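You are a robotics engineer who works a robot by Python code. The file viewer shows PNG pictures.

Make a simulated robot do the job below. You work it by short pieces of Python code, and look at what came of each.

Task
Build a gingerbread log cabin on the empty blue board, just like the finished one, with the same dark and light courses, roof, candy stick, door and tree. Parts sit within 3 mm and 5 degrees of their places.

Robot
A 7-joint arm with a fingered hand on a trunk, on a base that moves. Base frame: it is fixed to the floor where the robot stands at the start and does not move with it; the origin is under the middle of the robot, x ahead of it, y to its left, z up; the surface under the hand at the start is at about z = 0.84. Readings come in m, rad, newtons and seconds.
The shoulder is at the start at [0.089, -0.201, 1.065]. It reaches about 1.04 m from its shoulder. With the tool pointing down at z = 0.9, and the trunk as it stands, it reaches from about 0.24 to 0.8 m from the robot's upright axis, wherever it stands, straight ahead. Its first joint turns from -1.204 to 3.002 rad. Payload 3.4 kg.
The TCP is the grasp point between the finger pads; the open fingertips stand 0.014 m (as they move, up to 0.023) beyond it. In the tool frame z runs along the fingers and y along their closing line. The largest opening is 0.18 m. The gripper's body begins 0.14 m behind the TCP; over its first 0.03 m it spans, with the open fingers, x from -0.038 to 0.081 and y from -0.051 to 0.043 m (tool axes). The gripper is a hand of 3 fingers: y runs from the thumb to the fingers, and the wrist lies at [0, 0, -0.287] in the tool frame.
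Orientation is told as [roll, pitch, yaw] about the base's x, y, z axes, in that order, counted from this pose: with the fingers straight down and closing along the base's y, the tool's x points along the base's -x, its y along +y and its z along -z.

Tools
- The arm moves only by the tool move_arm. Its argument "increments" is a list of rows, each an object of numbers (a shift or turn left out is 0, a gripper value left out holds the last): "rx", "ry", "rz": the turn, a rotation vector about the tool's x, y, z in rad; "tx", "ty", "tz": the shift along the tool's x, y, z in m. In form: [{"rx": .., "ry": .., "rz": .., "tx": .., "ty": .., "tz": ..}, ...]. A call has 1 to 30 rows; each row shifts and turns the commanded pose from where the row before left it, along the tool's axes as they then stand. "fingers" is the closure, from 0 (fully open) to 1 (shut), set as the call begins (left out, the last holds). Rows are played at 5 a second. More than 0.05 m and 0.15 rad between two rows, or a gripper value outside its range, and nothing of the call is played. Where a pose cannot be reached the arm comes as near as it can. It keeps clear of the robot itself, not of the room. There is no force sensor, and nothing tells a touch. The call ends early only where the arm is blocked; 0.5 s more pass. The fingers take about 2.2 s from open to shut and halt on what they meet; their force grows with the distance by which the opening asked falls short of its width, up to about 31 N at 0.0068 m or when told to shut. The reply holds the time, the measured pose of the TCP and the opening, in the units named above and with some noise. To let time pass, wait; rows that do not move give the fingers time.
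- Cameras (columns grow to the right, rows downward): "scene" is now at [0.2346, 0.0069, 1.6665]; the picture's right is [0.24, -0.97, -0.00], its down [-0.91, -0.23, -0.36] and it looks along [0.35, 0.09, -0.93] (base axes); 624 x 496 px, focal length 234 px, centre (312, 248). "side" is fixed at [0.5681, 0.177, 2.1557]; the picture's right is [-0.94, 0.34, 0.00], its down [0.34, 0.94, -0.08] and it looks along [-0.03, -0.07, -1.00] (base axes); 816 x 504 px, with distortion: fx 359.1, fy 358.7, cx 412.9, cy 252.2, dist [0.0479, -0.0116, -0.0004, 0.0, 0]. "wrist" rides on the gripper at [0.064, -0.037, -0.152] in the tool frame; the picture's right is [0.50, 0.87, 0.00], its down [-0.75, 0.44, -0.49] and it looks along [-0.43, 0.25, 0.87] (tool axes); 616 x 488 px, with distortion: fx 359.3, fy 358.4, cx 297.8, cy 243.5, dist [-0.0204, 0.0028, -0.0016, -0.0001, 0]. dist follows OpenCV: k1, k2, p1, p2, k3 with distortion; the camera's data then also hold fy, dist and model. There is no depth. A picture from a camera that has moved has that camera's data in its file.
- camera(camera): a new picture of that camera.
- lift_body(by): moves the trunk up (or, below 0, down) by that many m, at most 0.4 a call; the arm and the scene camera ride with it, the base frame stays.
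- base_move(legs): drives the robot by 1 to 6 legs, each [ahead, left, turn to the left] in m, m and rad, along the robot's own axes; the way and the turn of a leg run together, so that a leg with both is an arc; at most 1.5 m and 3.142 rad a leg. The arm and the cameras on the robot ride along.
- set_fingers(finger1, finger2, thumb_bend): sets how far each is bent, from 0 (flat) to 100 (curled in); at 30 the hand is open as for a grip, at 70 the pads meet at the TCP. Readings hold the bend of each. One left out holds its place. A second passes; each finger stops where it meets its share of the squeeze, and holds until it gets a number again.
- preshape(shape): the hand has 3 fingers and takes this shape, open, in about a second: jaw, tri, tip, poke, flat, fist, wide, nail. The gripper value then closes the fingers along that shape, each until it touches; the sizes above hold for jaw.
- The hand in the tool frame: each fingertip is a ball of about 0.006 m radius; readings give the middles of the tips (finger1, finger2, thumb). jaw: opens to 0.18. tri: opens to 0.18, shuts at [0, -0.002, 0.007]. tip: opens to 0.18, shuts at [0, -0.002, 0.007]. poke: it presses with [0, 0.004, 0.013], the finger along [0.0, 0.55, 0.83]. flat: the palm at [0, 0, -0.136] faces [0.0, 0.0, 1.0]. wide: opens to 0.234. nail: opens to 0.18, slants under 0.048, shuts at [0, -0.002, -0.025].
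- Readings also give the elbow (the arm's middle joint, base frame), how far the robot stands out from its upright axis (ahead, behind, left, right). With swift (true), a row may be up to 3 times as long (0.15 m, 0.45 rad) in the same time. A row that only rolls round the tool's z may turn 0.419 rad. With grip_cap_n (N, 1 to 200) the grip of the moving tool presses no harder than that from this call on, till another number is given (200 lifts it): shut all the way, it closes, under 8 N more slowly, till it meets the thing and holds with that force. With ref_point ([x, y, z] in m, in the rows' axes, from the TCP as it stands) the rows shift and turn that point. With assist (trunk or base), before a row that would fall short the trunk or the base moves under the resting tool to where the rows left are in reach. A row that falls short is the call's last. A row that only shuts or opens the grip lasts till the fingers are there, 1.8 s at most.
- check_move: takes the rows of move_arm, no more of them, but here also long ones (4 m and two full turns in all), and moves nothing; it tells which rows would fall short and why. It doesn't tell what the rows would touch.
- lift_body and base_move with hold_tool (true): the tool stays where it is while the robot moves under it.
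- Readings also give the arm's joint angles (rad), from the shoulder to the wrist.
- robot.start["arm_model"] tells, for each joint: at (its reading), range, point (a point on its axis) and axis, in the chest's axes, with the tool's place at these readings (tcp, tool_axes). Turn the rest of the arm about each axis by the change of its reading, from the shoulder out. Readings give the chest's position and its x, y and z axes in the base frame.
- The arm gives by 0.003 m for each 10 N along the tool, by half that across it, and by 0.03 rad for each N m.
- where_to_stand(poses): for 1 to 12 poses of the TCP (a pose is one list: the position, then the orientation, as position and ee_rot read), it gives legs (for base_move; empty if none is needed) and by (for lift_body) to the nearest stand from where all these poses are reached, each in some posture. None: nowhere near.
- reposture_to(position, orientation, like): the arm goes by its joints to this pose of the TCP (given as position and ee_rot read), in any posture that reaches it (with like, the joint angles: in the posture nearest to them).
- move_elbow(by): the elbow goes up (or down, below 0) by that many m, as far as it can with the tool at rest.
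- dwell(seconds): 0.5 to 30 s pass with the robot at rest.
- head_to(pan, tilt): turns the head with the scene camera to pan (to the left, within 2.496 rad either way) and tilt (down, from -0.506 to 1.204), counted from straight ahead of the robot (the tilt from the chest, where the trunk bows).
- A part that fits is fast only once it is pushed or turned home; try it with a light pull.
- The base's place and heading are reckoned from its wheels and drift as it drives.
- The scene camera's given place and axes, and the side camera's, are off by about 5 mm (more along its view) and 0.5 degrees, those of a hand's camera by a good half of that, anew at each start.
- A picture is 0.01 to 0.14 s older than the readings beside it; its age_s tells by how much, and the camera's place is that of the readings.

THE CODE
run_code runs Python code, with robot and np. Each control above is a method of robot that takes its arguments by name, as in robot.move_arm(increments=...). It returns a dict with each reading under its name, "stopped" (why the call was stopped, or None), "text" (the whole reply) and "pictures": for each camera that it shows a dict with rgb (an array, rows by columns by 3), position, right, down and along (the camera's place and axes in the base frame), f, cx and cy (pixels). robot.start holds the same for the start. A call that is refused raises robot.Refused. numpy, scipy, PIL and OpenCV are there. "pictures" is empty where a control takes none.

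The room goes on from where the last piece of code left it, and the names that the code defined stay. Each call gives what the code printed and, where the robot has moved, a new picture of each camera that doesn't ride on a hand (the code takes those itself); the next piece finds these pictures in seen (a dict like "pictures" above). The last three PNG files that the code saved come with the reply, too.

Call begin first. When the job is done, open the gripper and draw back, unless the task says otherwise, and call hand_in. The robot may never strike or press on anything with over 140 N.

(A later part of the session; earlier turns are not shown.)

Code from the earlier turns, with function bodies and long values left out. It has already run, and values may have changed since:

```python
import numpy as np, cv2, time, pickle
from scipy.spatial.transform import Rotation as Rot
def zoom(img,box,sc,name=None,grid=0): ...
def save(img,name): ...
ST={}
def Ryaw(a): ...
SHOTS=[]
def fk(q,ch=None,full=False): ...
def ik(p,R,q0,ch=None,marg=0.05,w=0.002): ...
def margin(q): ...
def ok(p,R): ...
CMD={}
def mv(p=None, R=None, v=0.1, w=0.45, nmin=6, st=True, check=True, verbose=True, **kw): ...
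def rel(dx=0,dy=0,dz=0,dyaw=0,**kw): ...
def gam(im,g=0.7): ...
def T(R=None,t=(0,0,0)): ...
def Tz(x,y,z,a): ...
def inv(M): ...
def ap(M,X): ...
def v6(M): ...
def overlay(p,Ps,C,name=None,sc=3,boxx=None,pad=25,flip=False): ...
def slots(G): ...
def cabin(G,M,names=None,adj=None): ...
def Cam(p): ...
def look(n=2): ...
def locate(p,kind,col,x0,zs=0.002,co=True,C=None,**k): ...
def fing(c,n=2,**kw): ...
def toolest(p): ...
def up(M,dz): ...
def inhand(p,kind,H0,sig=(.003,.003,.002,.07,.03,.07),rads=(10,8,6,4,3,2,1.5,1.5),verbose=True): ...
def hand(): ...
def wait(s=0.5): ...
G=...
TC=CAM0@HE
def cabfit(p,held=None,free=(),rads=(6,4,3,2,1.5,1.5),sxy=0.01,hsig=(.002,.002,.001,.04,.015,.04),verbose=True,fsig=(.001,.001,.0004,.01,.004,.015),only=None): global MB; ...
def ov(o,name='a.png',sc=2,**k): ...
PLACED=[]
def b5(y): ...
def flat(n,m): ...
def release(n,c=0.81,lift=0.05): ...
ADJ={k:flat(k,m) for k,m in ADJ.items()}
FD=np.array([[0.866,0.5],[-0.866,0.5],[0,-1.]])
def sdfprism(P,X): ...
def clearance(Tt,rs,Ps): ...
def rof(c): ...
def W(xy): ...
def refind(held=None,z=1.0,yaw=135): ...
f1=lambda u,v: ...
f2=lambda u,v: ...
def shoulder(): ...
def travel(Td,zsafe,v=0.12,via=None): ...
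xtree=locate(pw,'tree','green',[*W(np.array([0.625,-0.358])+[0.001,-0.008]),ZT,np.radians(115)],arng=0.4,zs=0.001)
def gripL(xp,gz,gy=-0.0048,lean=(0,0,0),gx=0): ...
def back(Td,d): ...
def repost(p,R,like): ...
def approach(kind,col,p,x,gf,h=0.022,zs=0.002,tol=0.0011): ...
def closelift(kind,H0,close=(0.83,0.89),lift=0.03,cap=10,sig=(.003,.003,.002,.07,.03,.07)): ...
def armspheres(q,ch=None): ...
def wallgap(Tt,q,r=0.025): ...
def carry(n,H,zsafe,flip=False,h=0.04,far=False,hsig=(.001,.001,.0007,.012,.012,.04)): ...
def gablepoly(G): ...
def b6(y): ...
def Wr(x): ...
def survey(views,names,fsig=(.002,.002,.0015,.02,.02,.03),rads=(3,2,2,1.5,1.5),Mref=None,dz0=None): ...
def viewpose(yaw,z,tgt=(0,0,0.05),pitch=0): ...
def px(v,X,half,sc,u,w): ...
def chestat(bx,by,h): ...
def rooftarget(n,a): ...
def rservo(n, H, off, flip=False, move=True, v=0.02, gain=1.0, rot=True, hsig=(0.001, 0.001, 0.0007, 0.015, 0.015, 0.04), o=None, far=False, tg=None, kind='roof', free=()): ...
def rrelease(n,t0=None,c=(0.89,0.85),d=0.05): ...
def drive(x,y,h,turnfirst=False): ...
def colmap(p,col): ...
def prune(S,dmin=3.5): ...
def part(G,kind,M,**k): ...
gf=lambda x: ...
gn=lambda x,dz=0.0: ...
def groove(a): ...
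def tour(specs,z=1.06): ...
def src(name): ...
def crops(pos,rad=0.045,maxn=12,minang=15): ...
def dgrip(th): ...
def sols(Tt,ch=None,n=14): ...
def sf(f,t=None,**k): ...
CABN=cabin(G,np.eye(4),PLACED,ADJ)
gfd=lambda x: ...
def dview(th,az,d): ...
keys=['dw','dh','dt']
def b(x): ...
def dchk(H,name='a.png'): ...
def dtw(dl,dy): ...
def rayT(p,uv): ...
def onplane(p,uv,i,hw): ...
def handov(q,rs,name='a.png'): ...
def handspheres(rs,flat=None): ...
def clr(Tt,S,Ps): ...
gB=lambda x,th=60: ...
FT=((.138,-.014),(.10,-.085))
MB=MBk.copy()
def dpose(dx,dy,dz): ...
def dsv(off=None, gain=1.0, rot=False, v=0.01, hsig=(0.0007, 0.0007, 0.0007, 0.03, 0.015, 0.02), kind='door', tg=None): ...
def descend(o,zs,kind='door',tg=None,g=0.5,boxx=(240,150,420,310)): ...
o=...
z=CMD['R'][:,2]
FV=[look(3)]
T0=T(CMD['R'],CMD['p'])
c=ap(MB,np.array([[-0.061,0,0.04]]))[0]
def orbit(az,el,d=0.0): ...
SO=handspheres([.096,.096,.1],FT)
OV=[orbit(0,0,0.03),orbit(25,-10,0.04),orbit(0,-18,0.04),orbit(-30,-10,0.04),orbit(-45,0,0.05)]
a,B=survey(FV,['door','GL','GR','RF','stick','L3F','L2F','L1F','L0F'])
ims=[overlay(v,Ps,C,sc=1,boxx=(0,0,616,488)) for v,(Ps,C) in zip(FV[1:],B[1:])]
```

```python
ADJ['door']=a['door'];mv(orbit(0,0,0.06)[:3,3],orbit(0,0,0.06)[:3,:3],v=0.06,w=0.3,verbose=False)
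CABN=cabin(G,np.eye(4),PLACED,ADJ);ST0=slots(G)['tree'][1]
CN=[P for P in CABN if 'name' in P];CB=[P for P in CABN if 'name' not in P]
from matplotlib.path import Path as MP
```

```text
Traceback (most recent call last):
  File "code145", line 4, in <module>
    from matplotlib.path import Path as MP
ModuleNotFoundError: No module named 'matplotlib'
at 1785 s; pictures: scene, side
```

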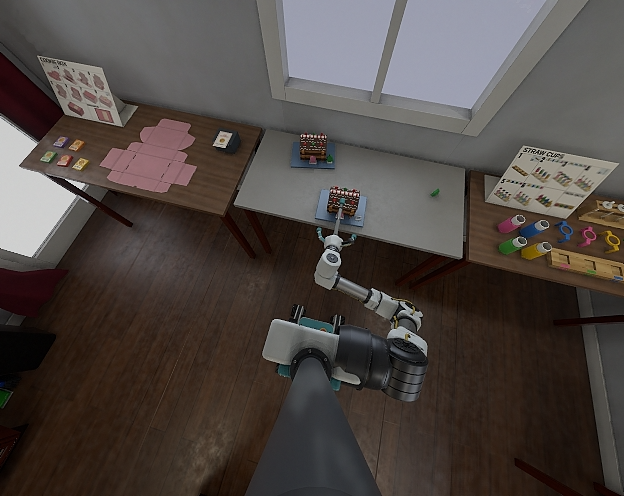

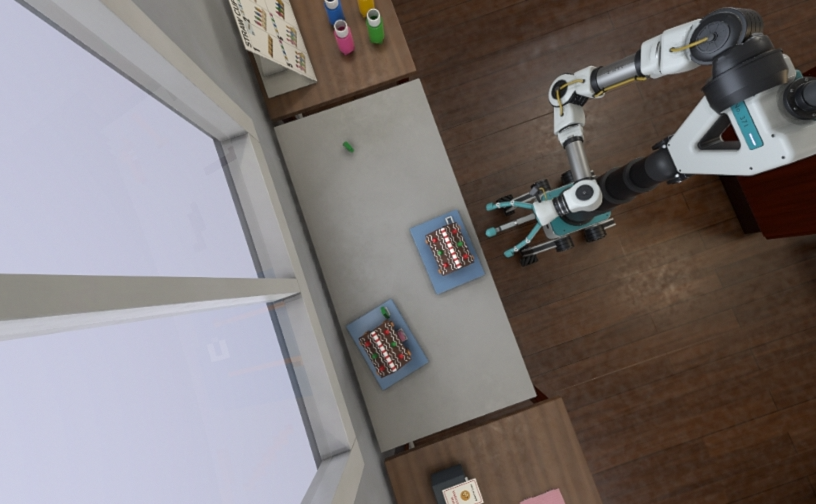

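```python
CABN=cabin(G,np.eye(4),PLACED,ADJ);ST0=slots(G)['tree'][1]
CN=[P for P in CABN if 'name' in P];CB=[P for P in CABN if 'name' not in P]
half=[(G['t0'],0),(G['t0'],G['tz1']),(G['t1'],G['tz1']),(G['t2'],G['tz2']),(G['t3'],G['tz2']),(0,G['th'])]
TPOLY=np.array(half+[(-x_,z_) for x_,z_ in half[-2::-1]],np.float32)*1000
def tmargin(Hh,r=0.0155):
    X=ap(inv(Hh),np.c_[FD*r,[.007]*3])*1e3
    return [round(cv2.pointPolygonTest(TPOLY.reshape(-1,1,2),(float(x_[0]),float(x_[2])),True),1) for x_ in X]
res=[]
for flip in (0,1):
  for l in (0,10,20,30,40,50):
    for fx in (0,10):
      best=None
      for gz in np.arange(0.018,0.036,0.002):
        for gx in np.arange(-0.006,0.0061,0.002):
            s=1 if flip else -1
            Hh=inv(gripL([0,0,0,0],gz,gy=-0.0042,lean=(np.radians(fx)*s,np.radians(l)*s,0),gx=gx));m=min(tmargin(Hh))
            if best is None or m+gz*100>best[0]: best=(m+gz*100,m,gz,gx,Hh)
      _,m,gz,gx,Hh=best;Tt=ST0@Tz(0,0,0,np.pi*flip)@inv(Hh);S1=handspheres(.015);S2=handspheres(.021)
      print('flip',flip,'lean',l,'fwd',fx,'gz %.0f gx %.0f'%(gz*1e3,gx*1e3),'margin',m,'| cabin',clr(Tt,S1,CN)[:2],clr(up(Tt,.013),S1,CN)[:2],'open',min(clr(back(Tt,d),S2,CN)[:2] for d in (0,.02,.04)),'| board',clr(Tt,S2,CB)[:2],np.round(Tt[:3,2],2))
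print('pinch')
for th in (45,55,60):
  for gz in (0.028,0.034):
    Tt=ST0@Tz(0,0,0,np.pi/2)@gripL([0,0,0,0],gz,gy=0.0065,lean=(-np.radians(th),0,0));S1=handspheres([.013,.013,.1],FT);S2=handspheres([.024,.024,.1],FT)
    print(th,gz,clr(Tt,S1,CN)[:2],clr(up(Tt,.013),S1,CN)[:2],clr(Tt,S2,CN)[:2],clr(Tt,S2,CB)[:2],np.round(Tt[:3,2],2))
```

```text
flip 0 lean 0 fwd 0 gz 20 gx 0 margin 4.7 | cabin (8.8, 'S0R') (8.7, 'S1R') open (1.2, 'GR') | board (6.4, 'sock') [ 0.  0. -1.]
flip 0 lean 0 fwd 10 gz 22 gx 0 margin 4.8 | cabin (9.4, 'S0R') (9.2, 'S1R') open (8.9, 'GR') | board (5.8, 'sock') [ 0.17 -0.   -0.98]
flip 0 lean 10 fwd 0 gz 20 gx -2 margin 4.5 | cabin (10.6, 'GR') (8.5, 'GR') open (7.9, 'GR') | board (4.0, 'sock') [ 0.    0.17 -0.98]
flip 0 lean 10 fwd 10 gz 22 gx -2 margin 4.5 | cabin (11.5, 'S1R') (11.4, 'S1R') open (10.9, 'S0R') | board (3.3, 'sock') [ 0.17  0.17 -0.97]
flip 0 lean 20 fwd 0 gz 22 gx -4 margin 3.5 | cabin (13.7, 'S1R') (10.5, 'GR') open (12.6, 'S1R') | board (3.6, 'sock') [ 0.    0.34 -0.94]
flip 0 lean 20 fwd 10 gz 24 gx -4 margin 3.8 | cabin (14.4, 'S1R') (14.4, 'S1R') open (13.3, 'S1R') | board (2.8, 'sock') [ 0.17  0.34 -0.92]
flip 0 lean 30 fwd 0 gz 30 gx 0 margin 3.3 | cabin (12.4, 'GR') (10.9, 'GR') open (11.9, 'S1R') | board (5.2, 'sock') [ 0.    0.5  -0.87]
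flip 0 lean 30 fwd 10 gz 32 gx -2 margin 3.2 | cabin (14.8, 'S1R') (12.7, 'GR') open (13.8, 'S1R') | board (4.8, 'sock') [ 0.17  0.5  -0.85]
flip 0 lean 40 fwd 0 gz 30 gx -2 margin 4.9 | cabin (16.0, 'L1F') (13.4, 'RF') open (15.9, 'S1R') | board (2.4, 'sock') [ 0.    0.64 -0.77]
flip 0 lean 40 fwd 10 gz 30 gx -4 margin 4.9 | cabin (17.4, 'L1F') (16.6, 'GR') open (17.7, 'S1R') | board (0.4, 'sock') [ 0.16  0.64 -0.75]
flip 0 lean 50 fwd 0 gz 30 gx -2 margin 5.7 | cabin (17.6, 'L2F') (16.7, 'GR') open (18.7, 'GR') | board (-0.4, 'sock') [ 0.    0.77 -0.64]
flip 0 lean 50 fwd 10 gz 32 gx -4 margin 5.7 | cabin (19.5, 'L2F') (18.3, 'GR') open (20.5, 'S1R') | board (-1.6, 'sock') [ 0.15  0.76 -0.63]
flip 1 lean 0 fwd 0 gz 20 gx 0 margin 4.7 | cabin (-12.9, 'S2R') (-13.9, 'GR') open (-14.0, 'GR') | board (6.4, 'sock') [ 0.  0. -1.]
flip 1 lean 0 fwd 10 gz 18 gx 0 margin 4.7 | cabin (-11.9, 'RF') (-13.5, 'RF') open (-13.6, 'GR') | board (2.3, 'sock') [ 0.17 -0.   -0.98]
flip 1 lean 10 fwd 0 gz 20 gx 2 margin 4.5 | cabin (-9.8, 'RF') (-11.2, 'RF') open (-10.8, 'GR') | board (4.0, 'sock') [ 0.    0.17 -0.98]
flip 1 lean 10 fwd 10 gz 18 gx 2 margin 4.3 | cabin (-10.8, 'RF') (-10.4, 'RF') open (-11.0, 'RF') | board (2.3, 'sock') [ 0.17  0.17 -0.97]
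flip 1 lean 20 fwd 0 gz 22 gx 2 margin 3.5 | cabin (-7.6, 'RF') (-7.0, 'RF') open (-9.2, 'RF') | board (2.7, 'sock') [ 0.    0.34 -0.94]
flip 1 lean 20 fwd 10 gz 20 gx 2 margin 3.8 | cabin (-7.0, 'L3F') (-8.4, 'L3F') open (-8.9, 'L3F') | board (3.5, 'sock') [ 0.17  0.34 -0.92]
flip 1 lean 30 fwd 0 gz 30 gx 0 margin 3.3 | cabin (-5.7, 'L2F') (-4.9, 'L2F') open (-8.7, 'L2F') | board (5.2, 'sock') [ 0.    0.5  -0.87]
flip 1 lean 30 fwd 10 gz 28 gx 0 margin 3.5 | cabin (-5.0, 'L2F') (-4.3, 'L3F') open (-8.6, 'L2F') | board (6.3, 'sock') [ 0.17  0.5  -0.85]
flip 1 lean 40 fwd 0 gz 30 gx 2 margin 4.9 | cabin (-0.2, 'L2F') (0.2, 'L2F') open (-3.4, 'L2F') | board (2.4, 'sock') [ 0.    0.64 -0.77]
flip 1 lean 40 fwd 10 gz 28 gx 2 margin 4.4 | cabin (0.7, 'L2F') (1.1, 'L2F') open (-2.3, 'L2F') | board (3.8, 'sock') [ 0.16  0.64 -0.75]
flip 1 lean 50 fwd 0 gz 30 gx 2 margin 5.7 | cabin (3.4, 'L2F') (4.0, 'L3F') open (0.8, 'L2F') | board (-0.4, 'sock') [ 0.    0.77 -0.64]
flip 1 lean 50 fwd 10 gz 28 gx 2 margin 6.4 | cabin (4.5, 'L2F') (5.1, 'L3F') open (2.1, 'L2F') | board (0.7, 'sock') [ 0.15  0.76 -0.63]
pinch
45 0.028 (17.9, 'L1F') (17.1, 'L2F') (20.1, 'RF') (11.4, 'sock') [ 0.    0.71 -0.71]
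45 0.034 (17.9, 'L1F') (17.1, 'L2F') (22.0, 'L1F') (15.8, 'sock') [ 0.    0.71 -0.71]
55 0.028 (17.9, 'L1F') (17.1, 'L2F') (21.2, 'L0F') (10.3, 'sock') [ 0.    0.82 -0.57]
55 0.034 (17.9, 'L1F') (17.1, 'L2F') (21.3, 'L1F') (14.4, 'sock') [ 0.    0.82 -0.57]
60 0.028 (17.7, 'L1F') (17.0, 'L2F') (20.8, 'L0F') (9.7, 'sock') [ 0.    0.87 -0.5 ]
60 0.034 (17.7, 'L1F') (17.0, 'L2F') (20.9, 'L1F') (13.9, 'sock') [ 0.    0.87 -0.5 ]
at 1785 s; pictures: none, as the robot has not moved
```

```python
mv(np.array([0.25,-0.02,1.03]),v=0.1,st=False,verbose=False);mv(np.array([0.25,-0.25,1.07]),v=0.1)
fing(0.5,n=2);wait(1.0);hand();print(ST['r']['shape'])
Rq=Ryaw(np.radians(92));pq=np.array([0.05,-0.31,1.11])
q,e=ik(pq,Rq,np.array([1.35,1.68,-1.14,2.16,-1.44,1.73,0.5]));print(q,e)
for f in np.linspace(0,1,7): print(fk(ST['q']+(q-ST['q'])*f)[0])
```

```text
at [ 0.2473 -0.251   1.0732] cmd-meas [ 2.7  1.  -3.2] [-0.3   0.19  0.1 ] q [ 0.25  1.61 -0.92  2.35 -0.23 -0.76 -1.42] ns 3
  hand 0.0896 [50.0, 50.0, 50.0] [[43.8, 25.6, 6.7], [-44.3, 26.0, 6.4], [0.5, -50.7, 8.7]]
jaw
[ 1.3095  1.6245 -1.1824  2.0274 -1.5045  1.6772  0.3919] 3.8938819054465185e-06
[ 0.2458 -0.2476  1.074 ]
[ 0.2582 -0.1508  1.1463]
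[ 0.2211 -0.0816  1.1789]
[ 0.1658 -0.0622  1.1659]
[ 0.1178 -0.1022  1.1288]
[ 0.0833 -0.1934  1.1014]
[ 0.05 -0.31  1.11]
at 1795 s; pictures: scene, side
```

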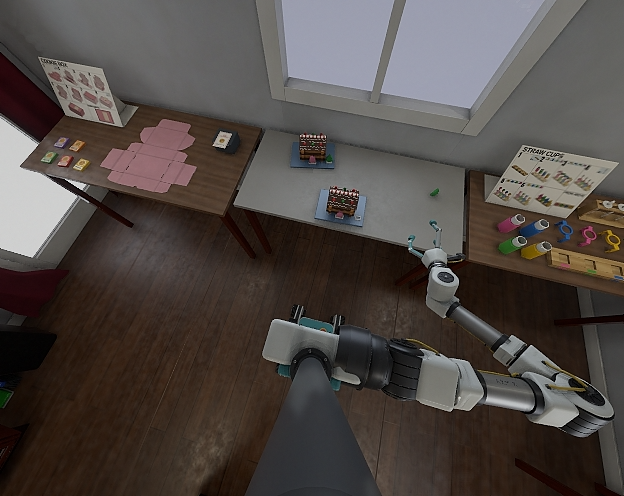

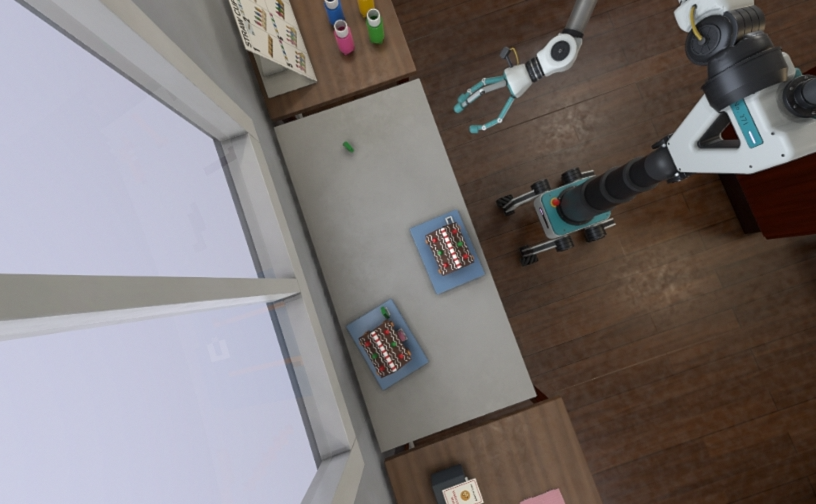

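```python
repost(pq,Rq,q)
drive(0.045,-0.025,0.785,turnfirst=True)
M_old=MB.copy();o=refind(z=1.10);ov(o,'a.png')
```

```text
None [ 0.0494 -0.3094  1.1087] [ 0.876  1.646 -0.737  2.042 -1.473  1.669  0.405] [-0.2578, -0.4813, 1.3628]
base [0.0443, -0.016, 0.794] tcp [ 0.5824 -0.071   1.1108] settle 8 chest [0.0535, -0.0202, 1.3393]
at [0.4448 0.1294 1.0994] cmd-meas [-1.1 -0.4  0.6] [-0.2   0.04 -0.05] q [ 1.42  0.97 -1.23  2.1  -1.55  1.8   1.12] ns 2
cab [0.4275 0.1157 0.8527] yaw 2.53 tilt [ 0.06 -0.02] med 0.14 inl 0.98 n 402
at 1813 s; pictures: scene, side, a.png
```

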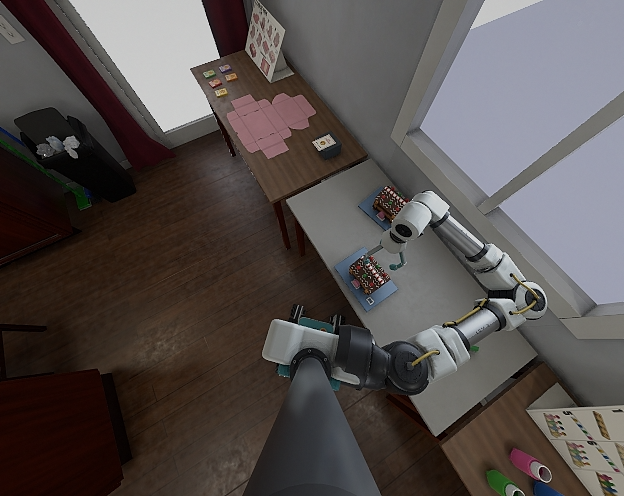

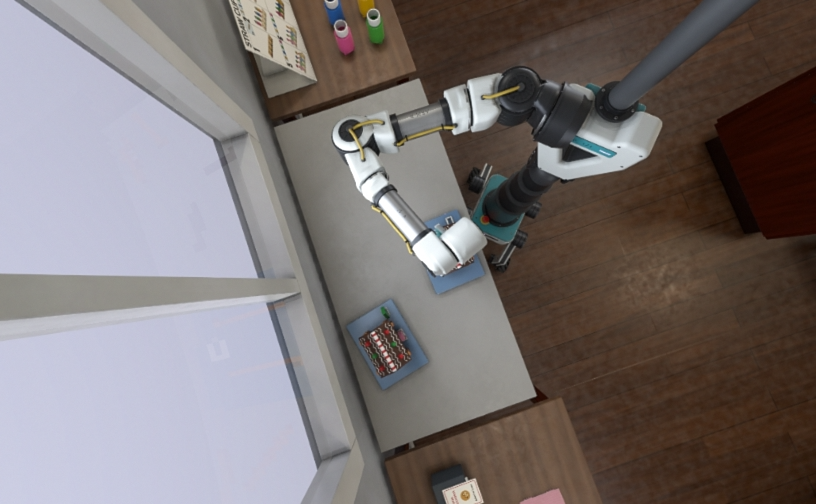

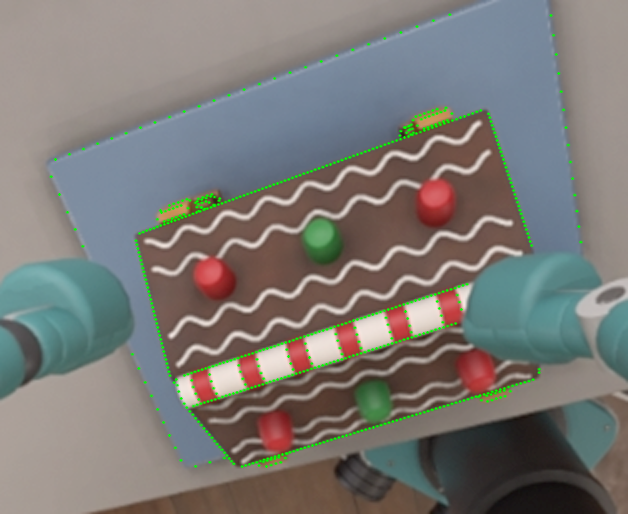

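```python
gT=lambda x:gripL(x,0.0215,gy=-0.0042,lean=(-np.radians(6),-np.radians(6),0),gx=-0.001)
Hh=inv(gT([0,0,0,0]));Tt=ST0@inv(Hh);S1=handspheres(.015);S2=handspheres(.022)
print(tmargin(Hh),clr(Tt,S1,CN),clr(up(Tt,.013),S1,CN),[clr(back(Tt,d),S2,CN)[:2] for d in (0,.02,.04,.06,.08)],clr(Tt,S2,CB))
xt=Wr(xtree).copy();xt[2]=0.8402;print(xt)
Tp=gT(xt);Ts=MB@Tt
for st in [(0.0443,-0.016,0.794),(-0.02,-0.06,0.794),(-0.05,-0.08,0.794)]:
    ch=chestat(*st);print(st)
    for TT in (Tp,up(Tp,0.08),Ts,up(Ts,0.06),T(None,(0,-0.12,0.06))@Ts):
        q,e=ik(TT[:3,3],TT[:3,:3],np.array([1.3,1.3,-1.3,2.0,-1.5,1.6,1.0]),ch);print('   ',q.round(2),round(e,4),margin(q).min().round(2),wallgap(TT,q)[0] if st[0]>0 else '')
```

```text
[4.6, 4.7, 12.7] (10.2, 'S0R', array([-29.,  10.,   1.])) (10.1, 'S1R', array([-29.,  10.,   1.])) [(10.1, 'S0R'), (12.8, 'S1R'), (8.0, 'GR'), (9.0, 'RF'), (15.2, 'RF')] (5.0, 'sock', array([19., 11.,  7.]))
[ 0.6365 -0.3722  0.8402  2.1106]
(0.0443, -0.016, 0.794)
    [ 1.57  2.11 -2.09  1.53 -1.38  0.98 -0.42] 0.0001 0.46 0.161
    [ 1.53  2.19 -1.86  1.61 -1.41  1.18 -0.38] 0.0 0.38 0.161
    [ 1.16  1.23 -1.73  2.46 -2.24  1.31  2.09] 0.0024 0.05 0.256
    [ 2.03  1.02 -2.5   2.46 -1.96  1.04  2.21] 0.0217 0.05 0.235
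    [ 0.73  1.84 -1.34  2.46 -1.9   0.93  1.47] 0.0525 0.05 0.344
(-0.02, -0.06, 0.794)
    [ 1.42  1.89 -2.03  1.41 -1.23  0.92 -0.4 ] 0.0001 0.53 
    [ 1.44  1.99 -1.81  1.48 -1.34  1.14 -0.33] 0.0 0.58 
    [ 0.97  1.21 -1.41  2.27 -2.13  1.32  1.85] 0.0 0.24 
    [ 1.09  1.25 -1.37  2.34 -1.99  1.41  1.85] 0.0 0.17 
    [ 0.98  1.69 -1.41  2.46 -1.97  1.16  1.61] 0.0062 0.05 
(-0.05, -0.08, 0.794)
    [ 1.3   1.8  -1.95  1.33 -1.15  0.9  -0.41] 0.0001 0.61 
    [ 1.38  1.89 -1.77  1.41 -1.3   1.13 -0.33] 0.0 0.67 
    [ 1.    1.19 -1.4   2.17 -2.08  1.31  1.77] 0.0 0.34 
    [ 1.11  1.22 -1.36  2.24 -1.96  1.4   1.77] 0.0 0.27 
    [ 1.13  1.63 -1.5   2.39 -1.94  1.19  1.58] 0.0 0.12
at 1813 s; pictures: none, as the robot has not moved
```

```python
drive(-0.07,-0.08,0.794)
o=refind(z=1.08)
xt=Wr(xtree).copy();xt[2]=0.8402;print(xt)
fing(0.55,n=1)
mv(np.array([0.54,-0.10,1.06]),v=0.1,st=False,verbose=False)
Tq=up(gT(xt),0.09);travel(Tq,1.04)
p=look();xt=locate(p,'tree','green',xt,zs=0.001);V=[p]
overlay(p,part(G,'tree',Tz(*xt)),Cam(p),'a.png',sc=4,pad=50)
```

```text
base [-0.0722, -0.0859, 0.788] tcp [0.3289 0.0638 1.0994] settle 11 chest [-0.0631, -0.0827, 1.3369]
at [0.447  0.1179 1.0809] cmd-meas [ 0.5 -2.2 -0.9] [-0.08  0.08 -0.16] q [ 1.42  0.92 -1.25  1.72 -1.64  1.78  0.78] ns 2
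cab [0.4269 0.1146 0.8533] yaw 2.61 tilt [ 0.02 -0.  ] med 0.14 inl 0.96 n 411
[ 0.6365 -0.373   0.8402  2.1119]
at [ 0.6356 -0.379   0.9557] cmd-meas [-1.9 -0.2  1.6] [-0.11  0.13 -0.01] q [ 1.29  1.87 -1.67  1.36 -1.26  1.15 -0.35] ns 2
locate tree [ 0.6374 -0.3736  0.84  ] yaw 122.6 score 0.75 med 0.26 inl 0.96 n 57
at 1834 s; pictures: scene, side, a.png
```

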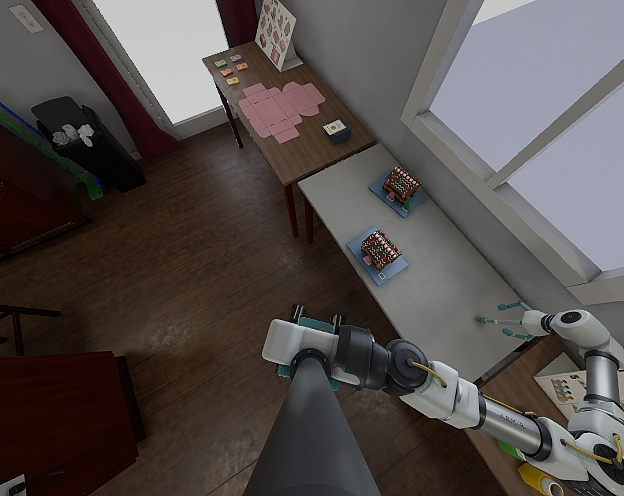

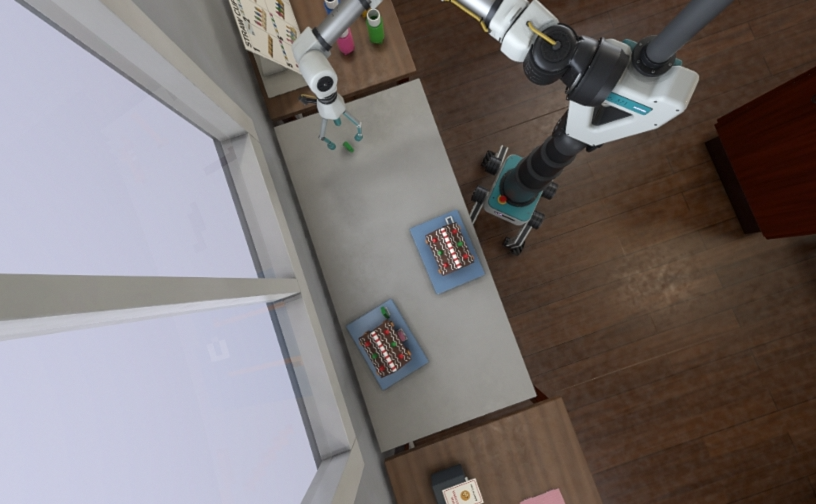

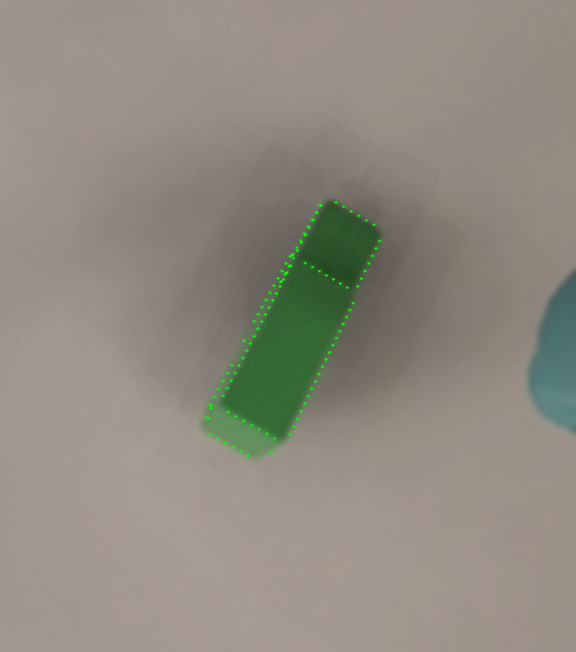

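```python
fing(0.70,n=1);wait()
p,xt,H0=approach('tree','green',p,xt,gT,h=0.03,zs=0.0007,tol=0.0008)
for c in (0.80,0.85): fing(c,n=2,grip_cap_n=10);wait()
p=look();xt=locate(p,'tree','green',xt,zs=0.0007,co=False);H0=inv(toolest(p))@Tz(*xt);hand()
print(np.round(ap(inv(H0),np.array(ST['r']['fingertips']))*1e3,1),tmargin(H0))
overlay(p,part(G,'tree',Tz(*xt)),Cam(p),'a.png',sc=4,pad=50)
```

```text
locate tree [ 0.6371 -0.3733  0.8397] yaw 121.8 score 0.00 med 0.20 inl 0.97 n 88
locate tree [ 0.6365 -0.3733  0.8397] yaw 122.3 score 0.00 med 0.24 inl 0.94 n 101
  err mm [0.6 0.6 0.9] deg [0.22 0.   0.71]
locate tree [ 0.6364 -0.3731  0.8401] yaw 122.2 score 0.00 med 0.24 inl 0.93 n 101
  err mm [-0.3  0.7 -1.2] deg [0.15 0.04 0.53]
locate tree [ 0.6372 -0.3734  0.8398] yaw 122.2 score 0.00 med 0.28 inl 0.94 n 104
  err mm [ 0.1 -1.   0.8] deg [0.2  0.08 0.65]
locate tree [ 0.6378 -0.374   0.8397] yaw 122.2 score 0.00 med 0.25 inl 0.93 n 104
  err mm [-0.4 -0.5  0.2] deg [0.2  0.08 0.66]
locate tree [ 0.6381 -0.3742  0.8397] yaw 126.0 score 0.00 med 0.49 inl 0.62 n 70
  hand 0.0275 [64.0, 64.0, 64.0] [[16.5, 10.3, 7.2], [-16.9, 10.2, 7.0], [0.6, -20.2, 6.3]]
[[-15.8  15.1  17.9]
 [ 17.3  12.6  21.4]
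 [ -2.6 -16.2  23.5]] [5.5, 3.8, 12.2]
at 1855 s; pictures: scene, side, a.png
```

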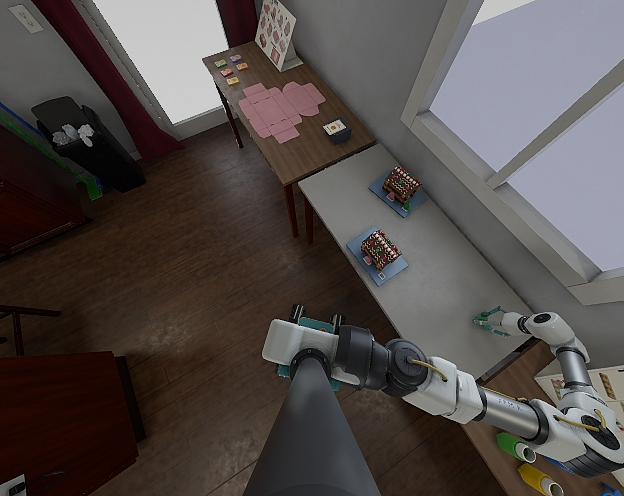

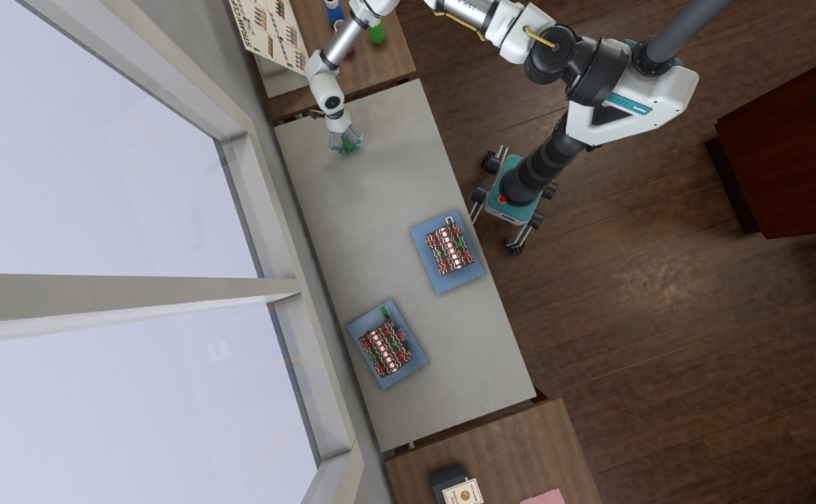

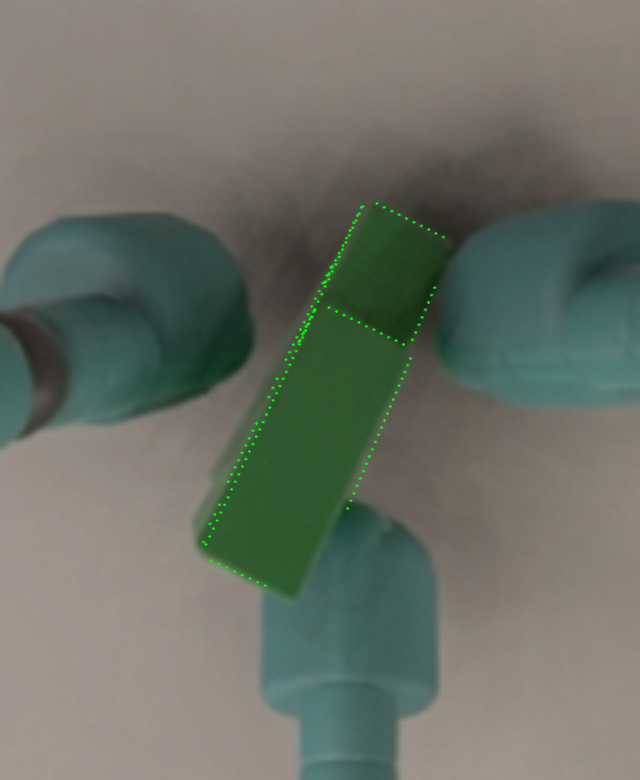

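```python
p0=SHOTS[-2];xt0=np.array([0.6378,-0.374,0.8397,np.radians(122.2)]);H0=inv(toolest(p0))@Tz(*xt0)
bx=(200,140,390,320);ims=[overlay(s,part(G,'tree',H0),TC,sc=3,boxx=bx) for s in (p0,p)]
m=zoom(np.uint8(p['rgb']*(1-0.6*p['mask'][...,None])),bx,3)
save(np.hstack(ims+[gam(m,0.75)]),'a.png')
```

```text
at 1855 s; pictures: a.png
```

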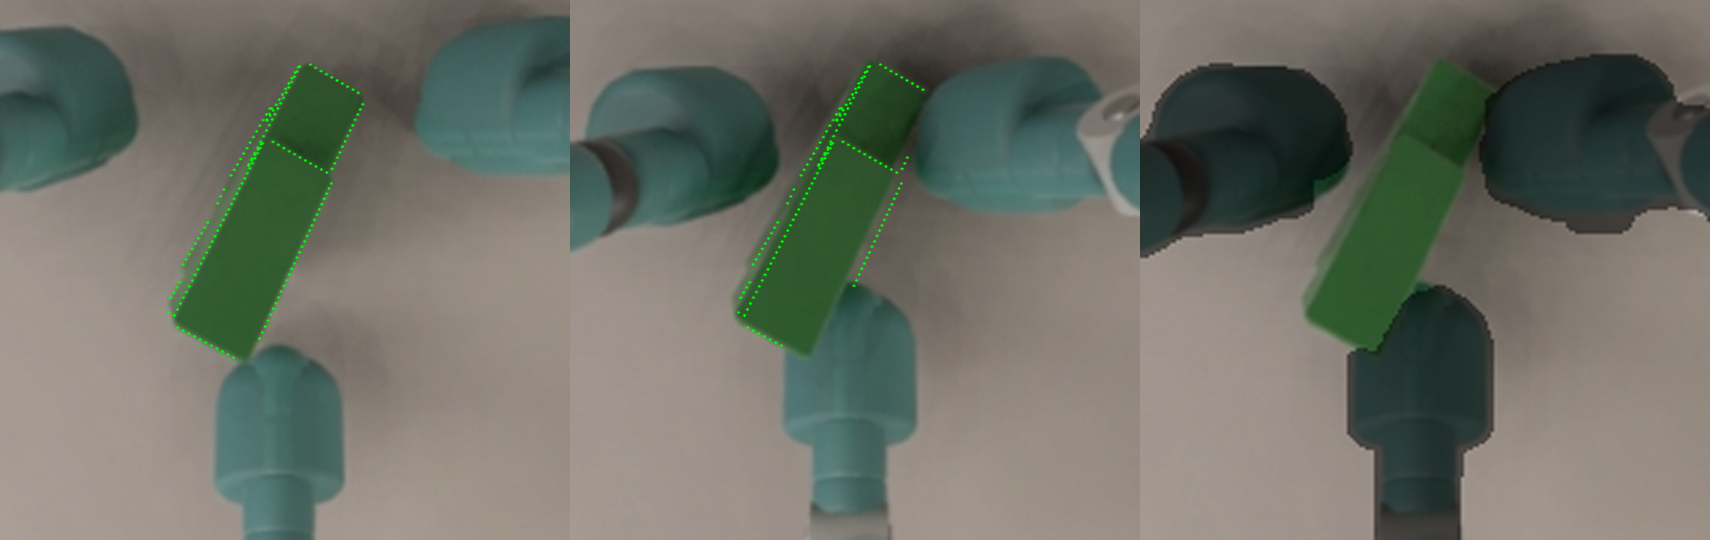

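```python
y=CMD['R'][:,1].copy();y[2]=0;rel(*(0.0013*y),v=0.005,nmin=4,verbose=False)
H0=T(None,(0,-0.0013,0))@H0
def tchk(H,sig=(.0015,.002,.0015,.06,.02,.05)):
    q=look(3);H1=inhand(q,'tree',H,sig=sig);print('   moved',np.round(v6(inv(H)@H1)[:3]*1e3,1),np.round(np.degrees(v6(inv(H)@H1)[3:]),1));hand()
    Wd=toolest(q)@H1;print('   world',Wd[:3,3],'tilt',np.round(np.degrees([Wd[2,1],-Wd[2,0]]),1),tmargin(H1))
    return H1,overlay(q,part(G,'tree',H1),TC,None,sc=3,boxx=bx)
H,i1=tchk(H0)
for c in (0.875,0.905): fing(c,n=3,grip_cap_n=10);wait()
wait();H,i2=tchk(H0)
rel(dz=0.012,v=0.012,verbose=False);H,i3=tchk(H0)
save(np.hstack([i1,i2,i3]),'a.png')
```

```text
inhand [ 2.  -4.4 28.2] rot [6.6 5.9 0.3] med 0.18 inl 0.94 sd [ 0.3  0.2  1.1  5.5 10.6  5.4]
   moved [-0.7 -1.8  0. ] [ 0.6  0.1 -0.3]
  hand 0.0275 [64.0, 64.0, 64.0] [[16.5, 10.3, 7.2], [-16.9, 10.2, 7.0], [0.6, -20.2, 6.3]]
   world [ 0.6382 -0.3736  0.8407] tilt [0.6 0. ] [5.2, 4.2, 13.0]
inhand [ 2.  -2.8 28.3] rot [4.5 6.  0.9] med 0.18 inl 0.92 sd [ 0.3  0.1  1.1  4.4 10.3  5.8]
   moved [-0.7 -0.2 -0.3] [-1.5  0.2  0.2]
  hand 0.0174 [67.0, 67.0, 66.0] [[10.5, 7.1, 7.2], [-10.6, 8.8, 6.4], [0.4, -14.7, 6.8]]
   world [ 0.6368 -0.3743  0.8405] tilt [-1.5  0.2] [5.3, 3.8, 12.9]
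inhand [ 1.7 -2.8 28.4] rot [ 4.3  6.  -0.3] med 0.20 inl 0.97 sd [0.3 0.2 0.9 4.6 7.7 6. ]
   moved [-0.4 -0.2 -0.4] [-1.7  0.2 -1. ]
  hand 0.016 [68.0, 68.0, 67.0] [[8.9, 6.9, 6.1], [-10.0, 6.8, 5.5], [0.4, -14.7, 6.8]]
   world [ 0.6374 -0.3741  0.8527] tilt [-1.7  0.1] [4.7, 4.2, 12.9]
at 1863 s; pictures: scene, side, a.png
```

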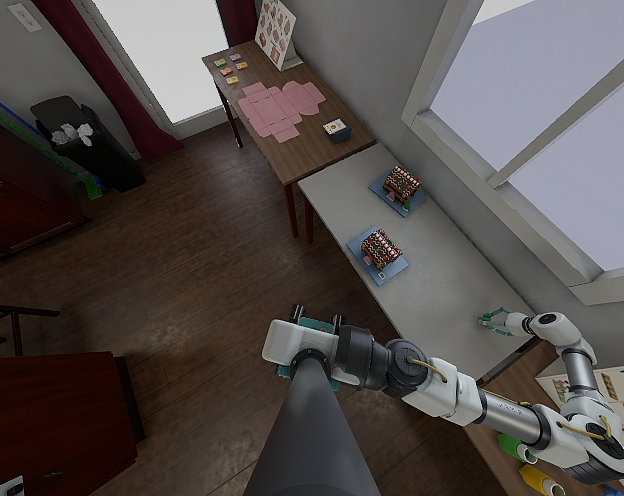

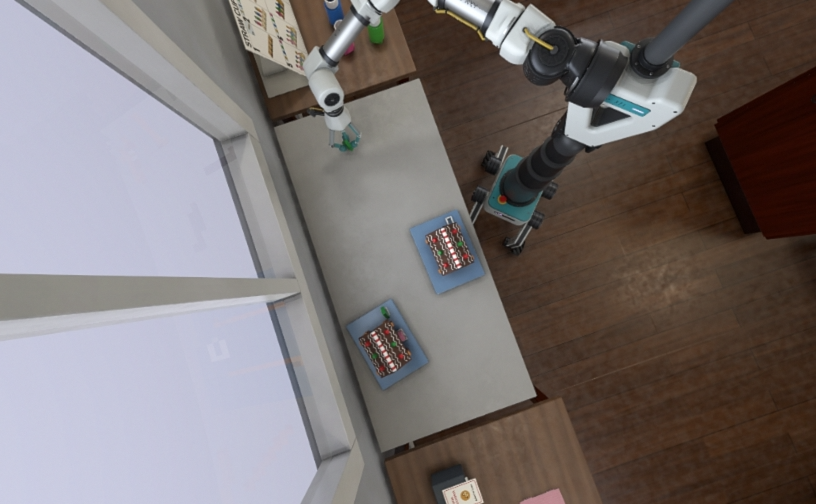

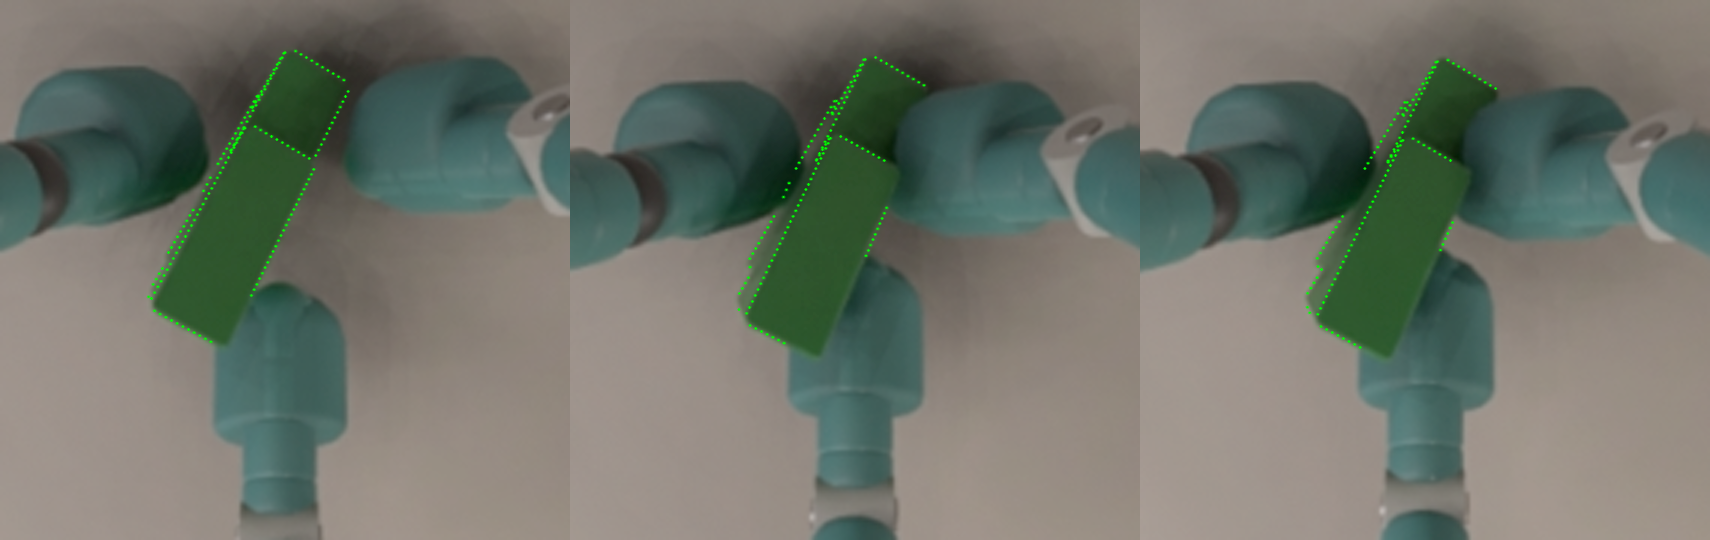

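```python
rel(dz=0.04,v=0.03,verbose=False);wait(1.0);H,i1=tchk(H);HD=H.copy()
Tt=ST0@inv(H);S1=handspheres([.0125,.0125,.015]);S2=handspheres(.022)
print(clr(Tt,S1,CN),clr(up(Tt,.013),S1,CN),clr(up(Tt,.025),S1,CN),[clr(back(Tt,d),S2,CN)[:2] for d in (0,.02,.04,.06,.08)],clr(Tt,S2,CB))
def tpose(dx,dy,dz): return T(None,(dx,dy,dz))@ST0
CMD['off']=CMD['p']-ST['p']
Tq=MB@tpose(0.0,-0.06,0.03)@inv(H)
mid=T(Tq[:3,:3],(0.53,-0.16,0.93));print(ok(mid[:3,3],mid[:3,:3]))
mv(mid[:3,3],mid[:3,:3],v=0.07,st=False,verbose=False);mv(Tq[:3,3],Tq[:3,:3],v=0.06)
o=dsv(kind='tree',tg=ST0,hsig=(.0007,.0007,.0007,.03,.012,.02));ov(o,'a.png',sc=2)
```

```text
inhand [ 2.1 -3.3 28.8] rot [2.9 6.3 0.8] med 0.28 inl 0.88 sd [0.3 0.2 0.9 4.6 8.9 6.1]
   moved [-0.4 -0.5 -0.4] [-1.4  0.4  1. ]
  hand 0.0172 [67.0, 67.0, 66.0] [[11.5, 8.1, 6.6], [-11.3, 8.3, 6.3], [-0.4, -15.1, 7.3]]
   world [ 0.6371 -0.3745  0.8929] tilt [-3.1  0.6] [4.8, 3.3, 13.0]
(9.6, 'S1R', array([-27.,   9.,   2.])) (9.5, 'S1R', array([-27.,   9.,   2.])) (6.6, 'GR', array([-38.,  19., -18.])) [(9.2, 'S1R'), (11.0, 'GR'), (5.0, 'GR'), (5.1, 'RF'), (12.9, 'RF')] (5.9, 'sock', array([19., 11.,  7.]))
every row is in reach
at [ 0.3784 -0.0464  0.9112] cmd-meas [-0.9 -0.5  0.6] [-0.06  0.02 -0.19] q [ 1.06  1.43 -1.39  2.23 -1.89  1.25  1.59] ns 2
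  part-slot mm [  1.  -60.6  30.7] deg [-0.2  0.1 -0.2] | in hand [ 0.  -0.1 -0. ] [-0.1  0.2 -0.5] inl 0.78
at 1876 s; pictures: scene, side, a.png
```

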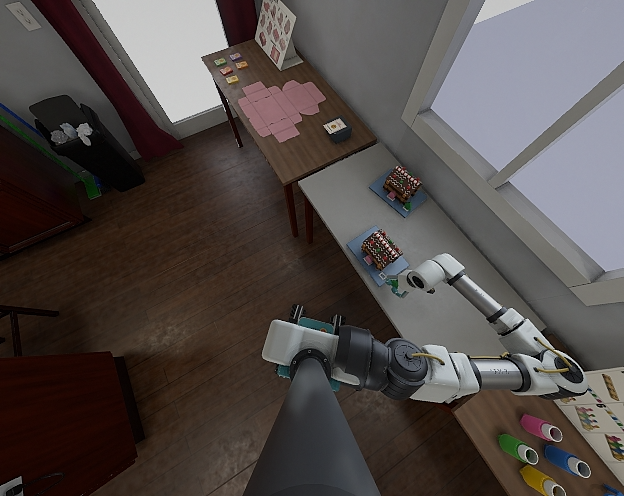

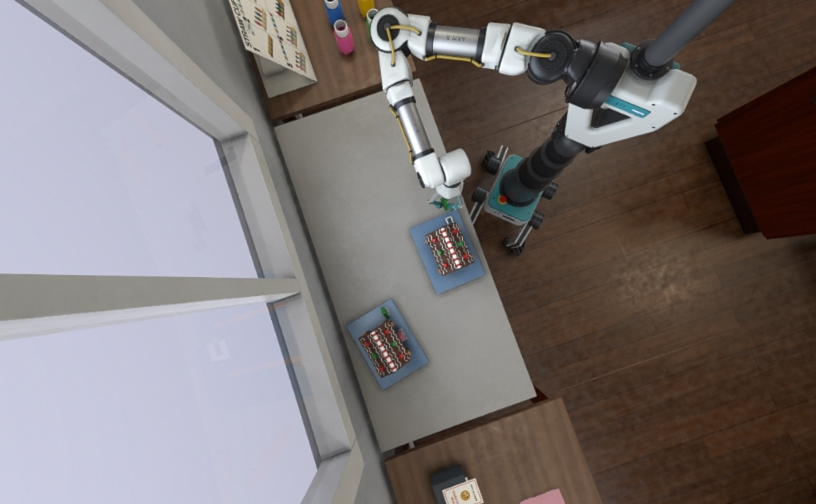

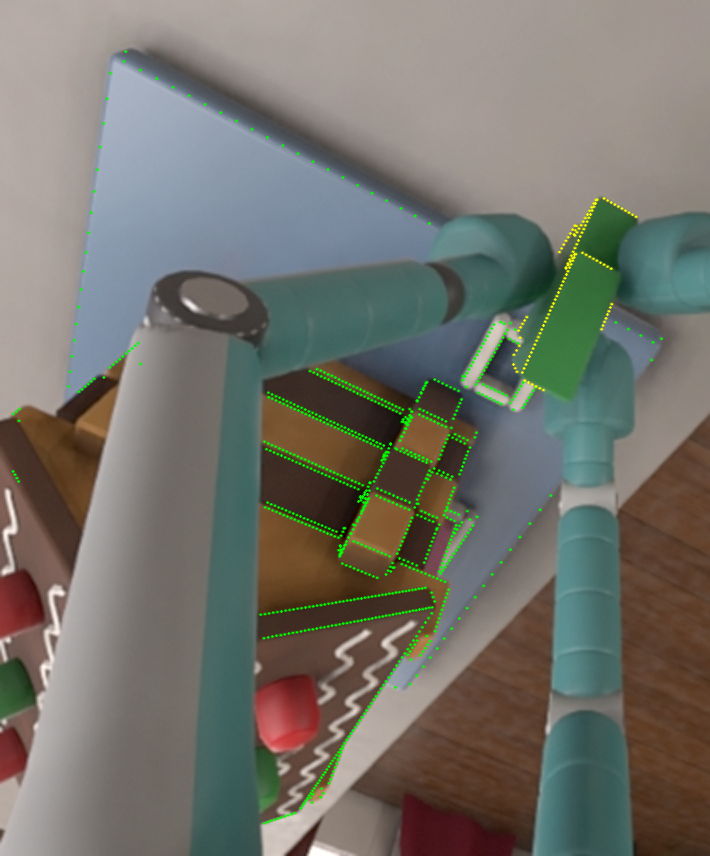

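```python
TS=dict(kind='tree',tg=ST0,hsig=(.0007,.0007,.0005,.03,.012,.02))
o=dsv((0,-0.022,0.017),rot=True,v=0.02,**TS)
o=dsv((0,-0.003,0.0145),gain=0.95,v=0.01,**TS)
for i in range(5):
    o=dsv(**TS)
    if abs(o['e'][:2]).max()<0.0006 and o['e'][2]<0.0145: break
    rel(*(o['M'][:3,:3]@(0.6*(np.array([0,0,0.0125])-o['e']))),v=0.005,nmin=5,verbose=False)
ov(o,'a.png',sc=4,boxx=(170,120,410,400));hand()
```

```text
part-slot mm [  1.  -60.6  30.7] deg [-0.2  0.1 -0.1] | in hand [ 0.  -0.1  0. ] [-0.1  0.2 -0.5] inl 0.78
  part-slot mm [ -0.3 -23.1  17.7] deg [-0.4  0.1  0. ] | in hand [-0.1 -0.1  0.1] [-0.1  0.4 -0.3] inl 0.76
Traceback (most recent call last):
  File "code155", line 5, in <module>
    o=dsv(**TS)
  File "code139", line 15, in dsv
    o=cabfit(look(),(kind,HD),rads=(5,4,3,2,1.5,1.5),hsig=hsig,verbose=False);assert o['inf']['inl']>0.7,'poor fit'
                                                                                     ^^^^^^^^^^^^^^^^^^^
AssertionError: poor fit
at 1883 s; pictures: scene, side
```

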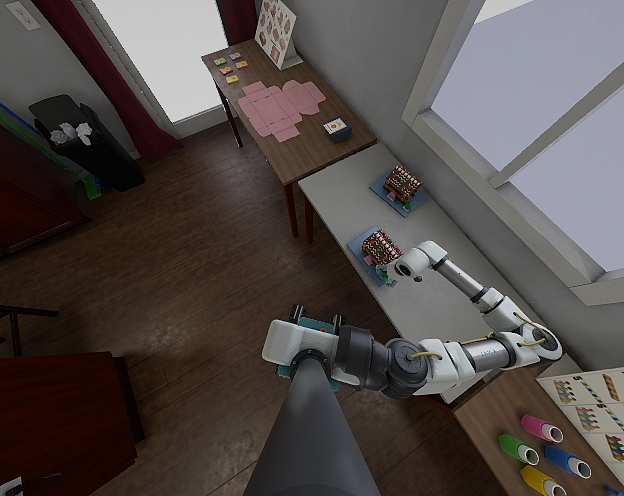

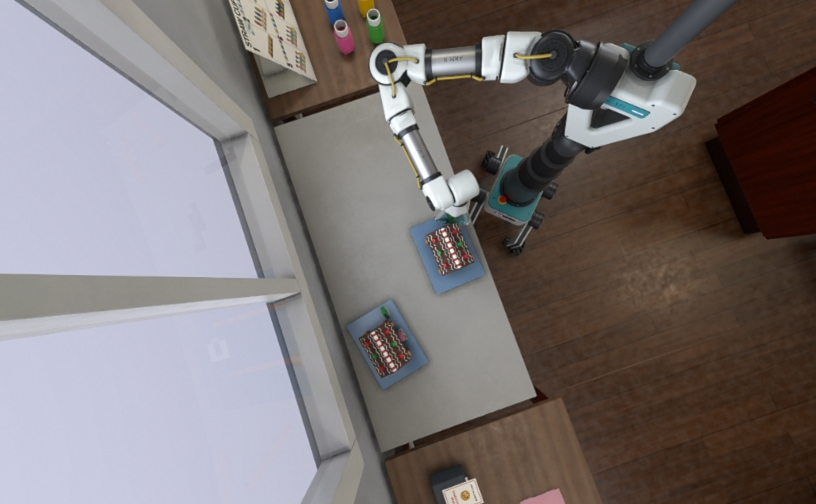

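```python
p=look(3);o=cabfit(p,('tree',HD),rads=(5,4,3,2,1.5,1.5),hsig=TS['hsig']);now=inv(o['M'])@o['Tt']@o['H'];print(np.round((now[:3,3]-ST0[:3,3])*1e3,1),np.round(o['inf']['sd'][:12]*1e3,1))
ov(o,'a.png',sc=2,boxx=(0,0,616,488));ov(o,'b.png',sc=5,boxx=(190,130,400,330));hand()
```

```text
cab [0.4262 0.1137 0.8527] yaw 2.59 tilt [ 0.01 -0.11] med 0.42 inl 0.72 n 627
  H [ 2.2 -3.4 28.7] [2.7 6.7 0.7]
[ 0.2 -2.8 14. ] [0.1 0.1 0.1 1.  0.9 1.  0.3 0.3 0.5 7.1 7.2 9.4]
  hand 0.0173 [67.0, 67.0, 66.0] [[11.5, 8.1, 6.6], [-12.1, 8.7, 6.0], [-0.4, -15.1, 7.3]]
at 1883 s; pictures: a.png, b.png
```

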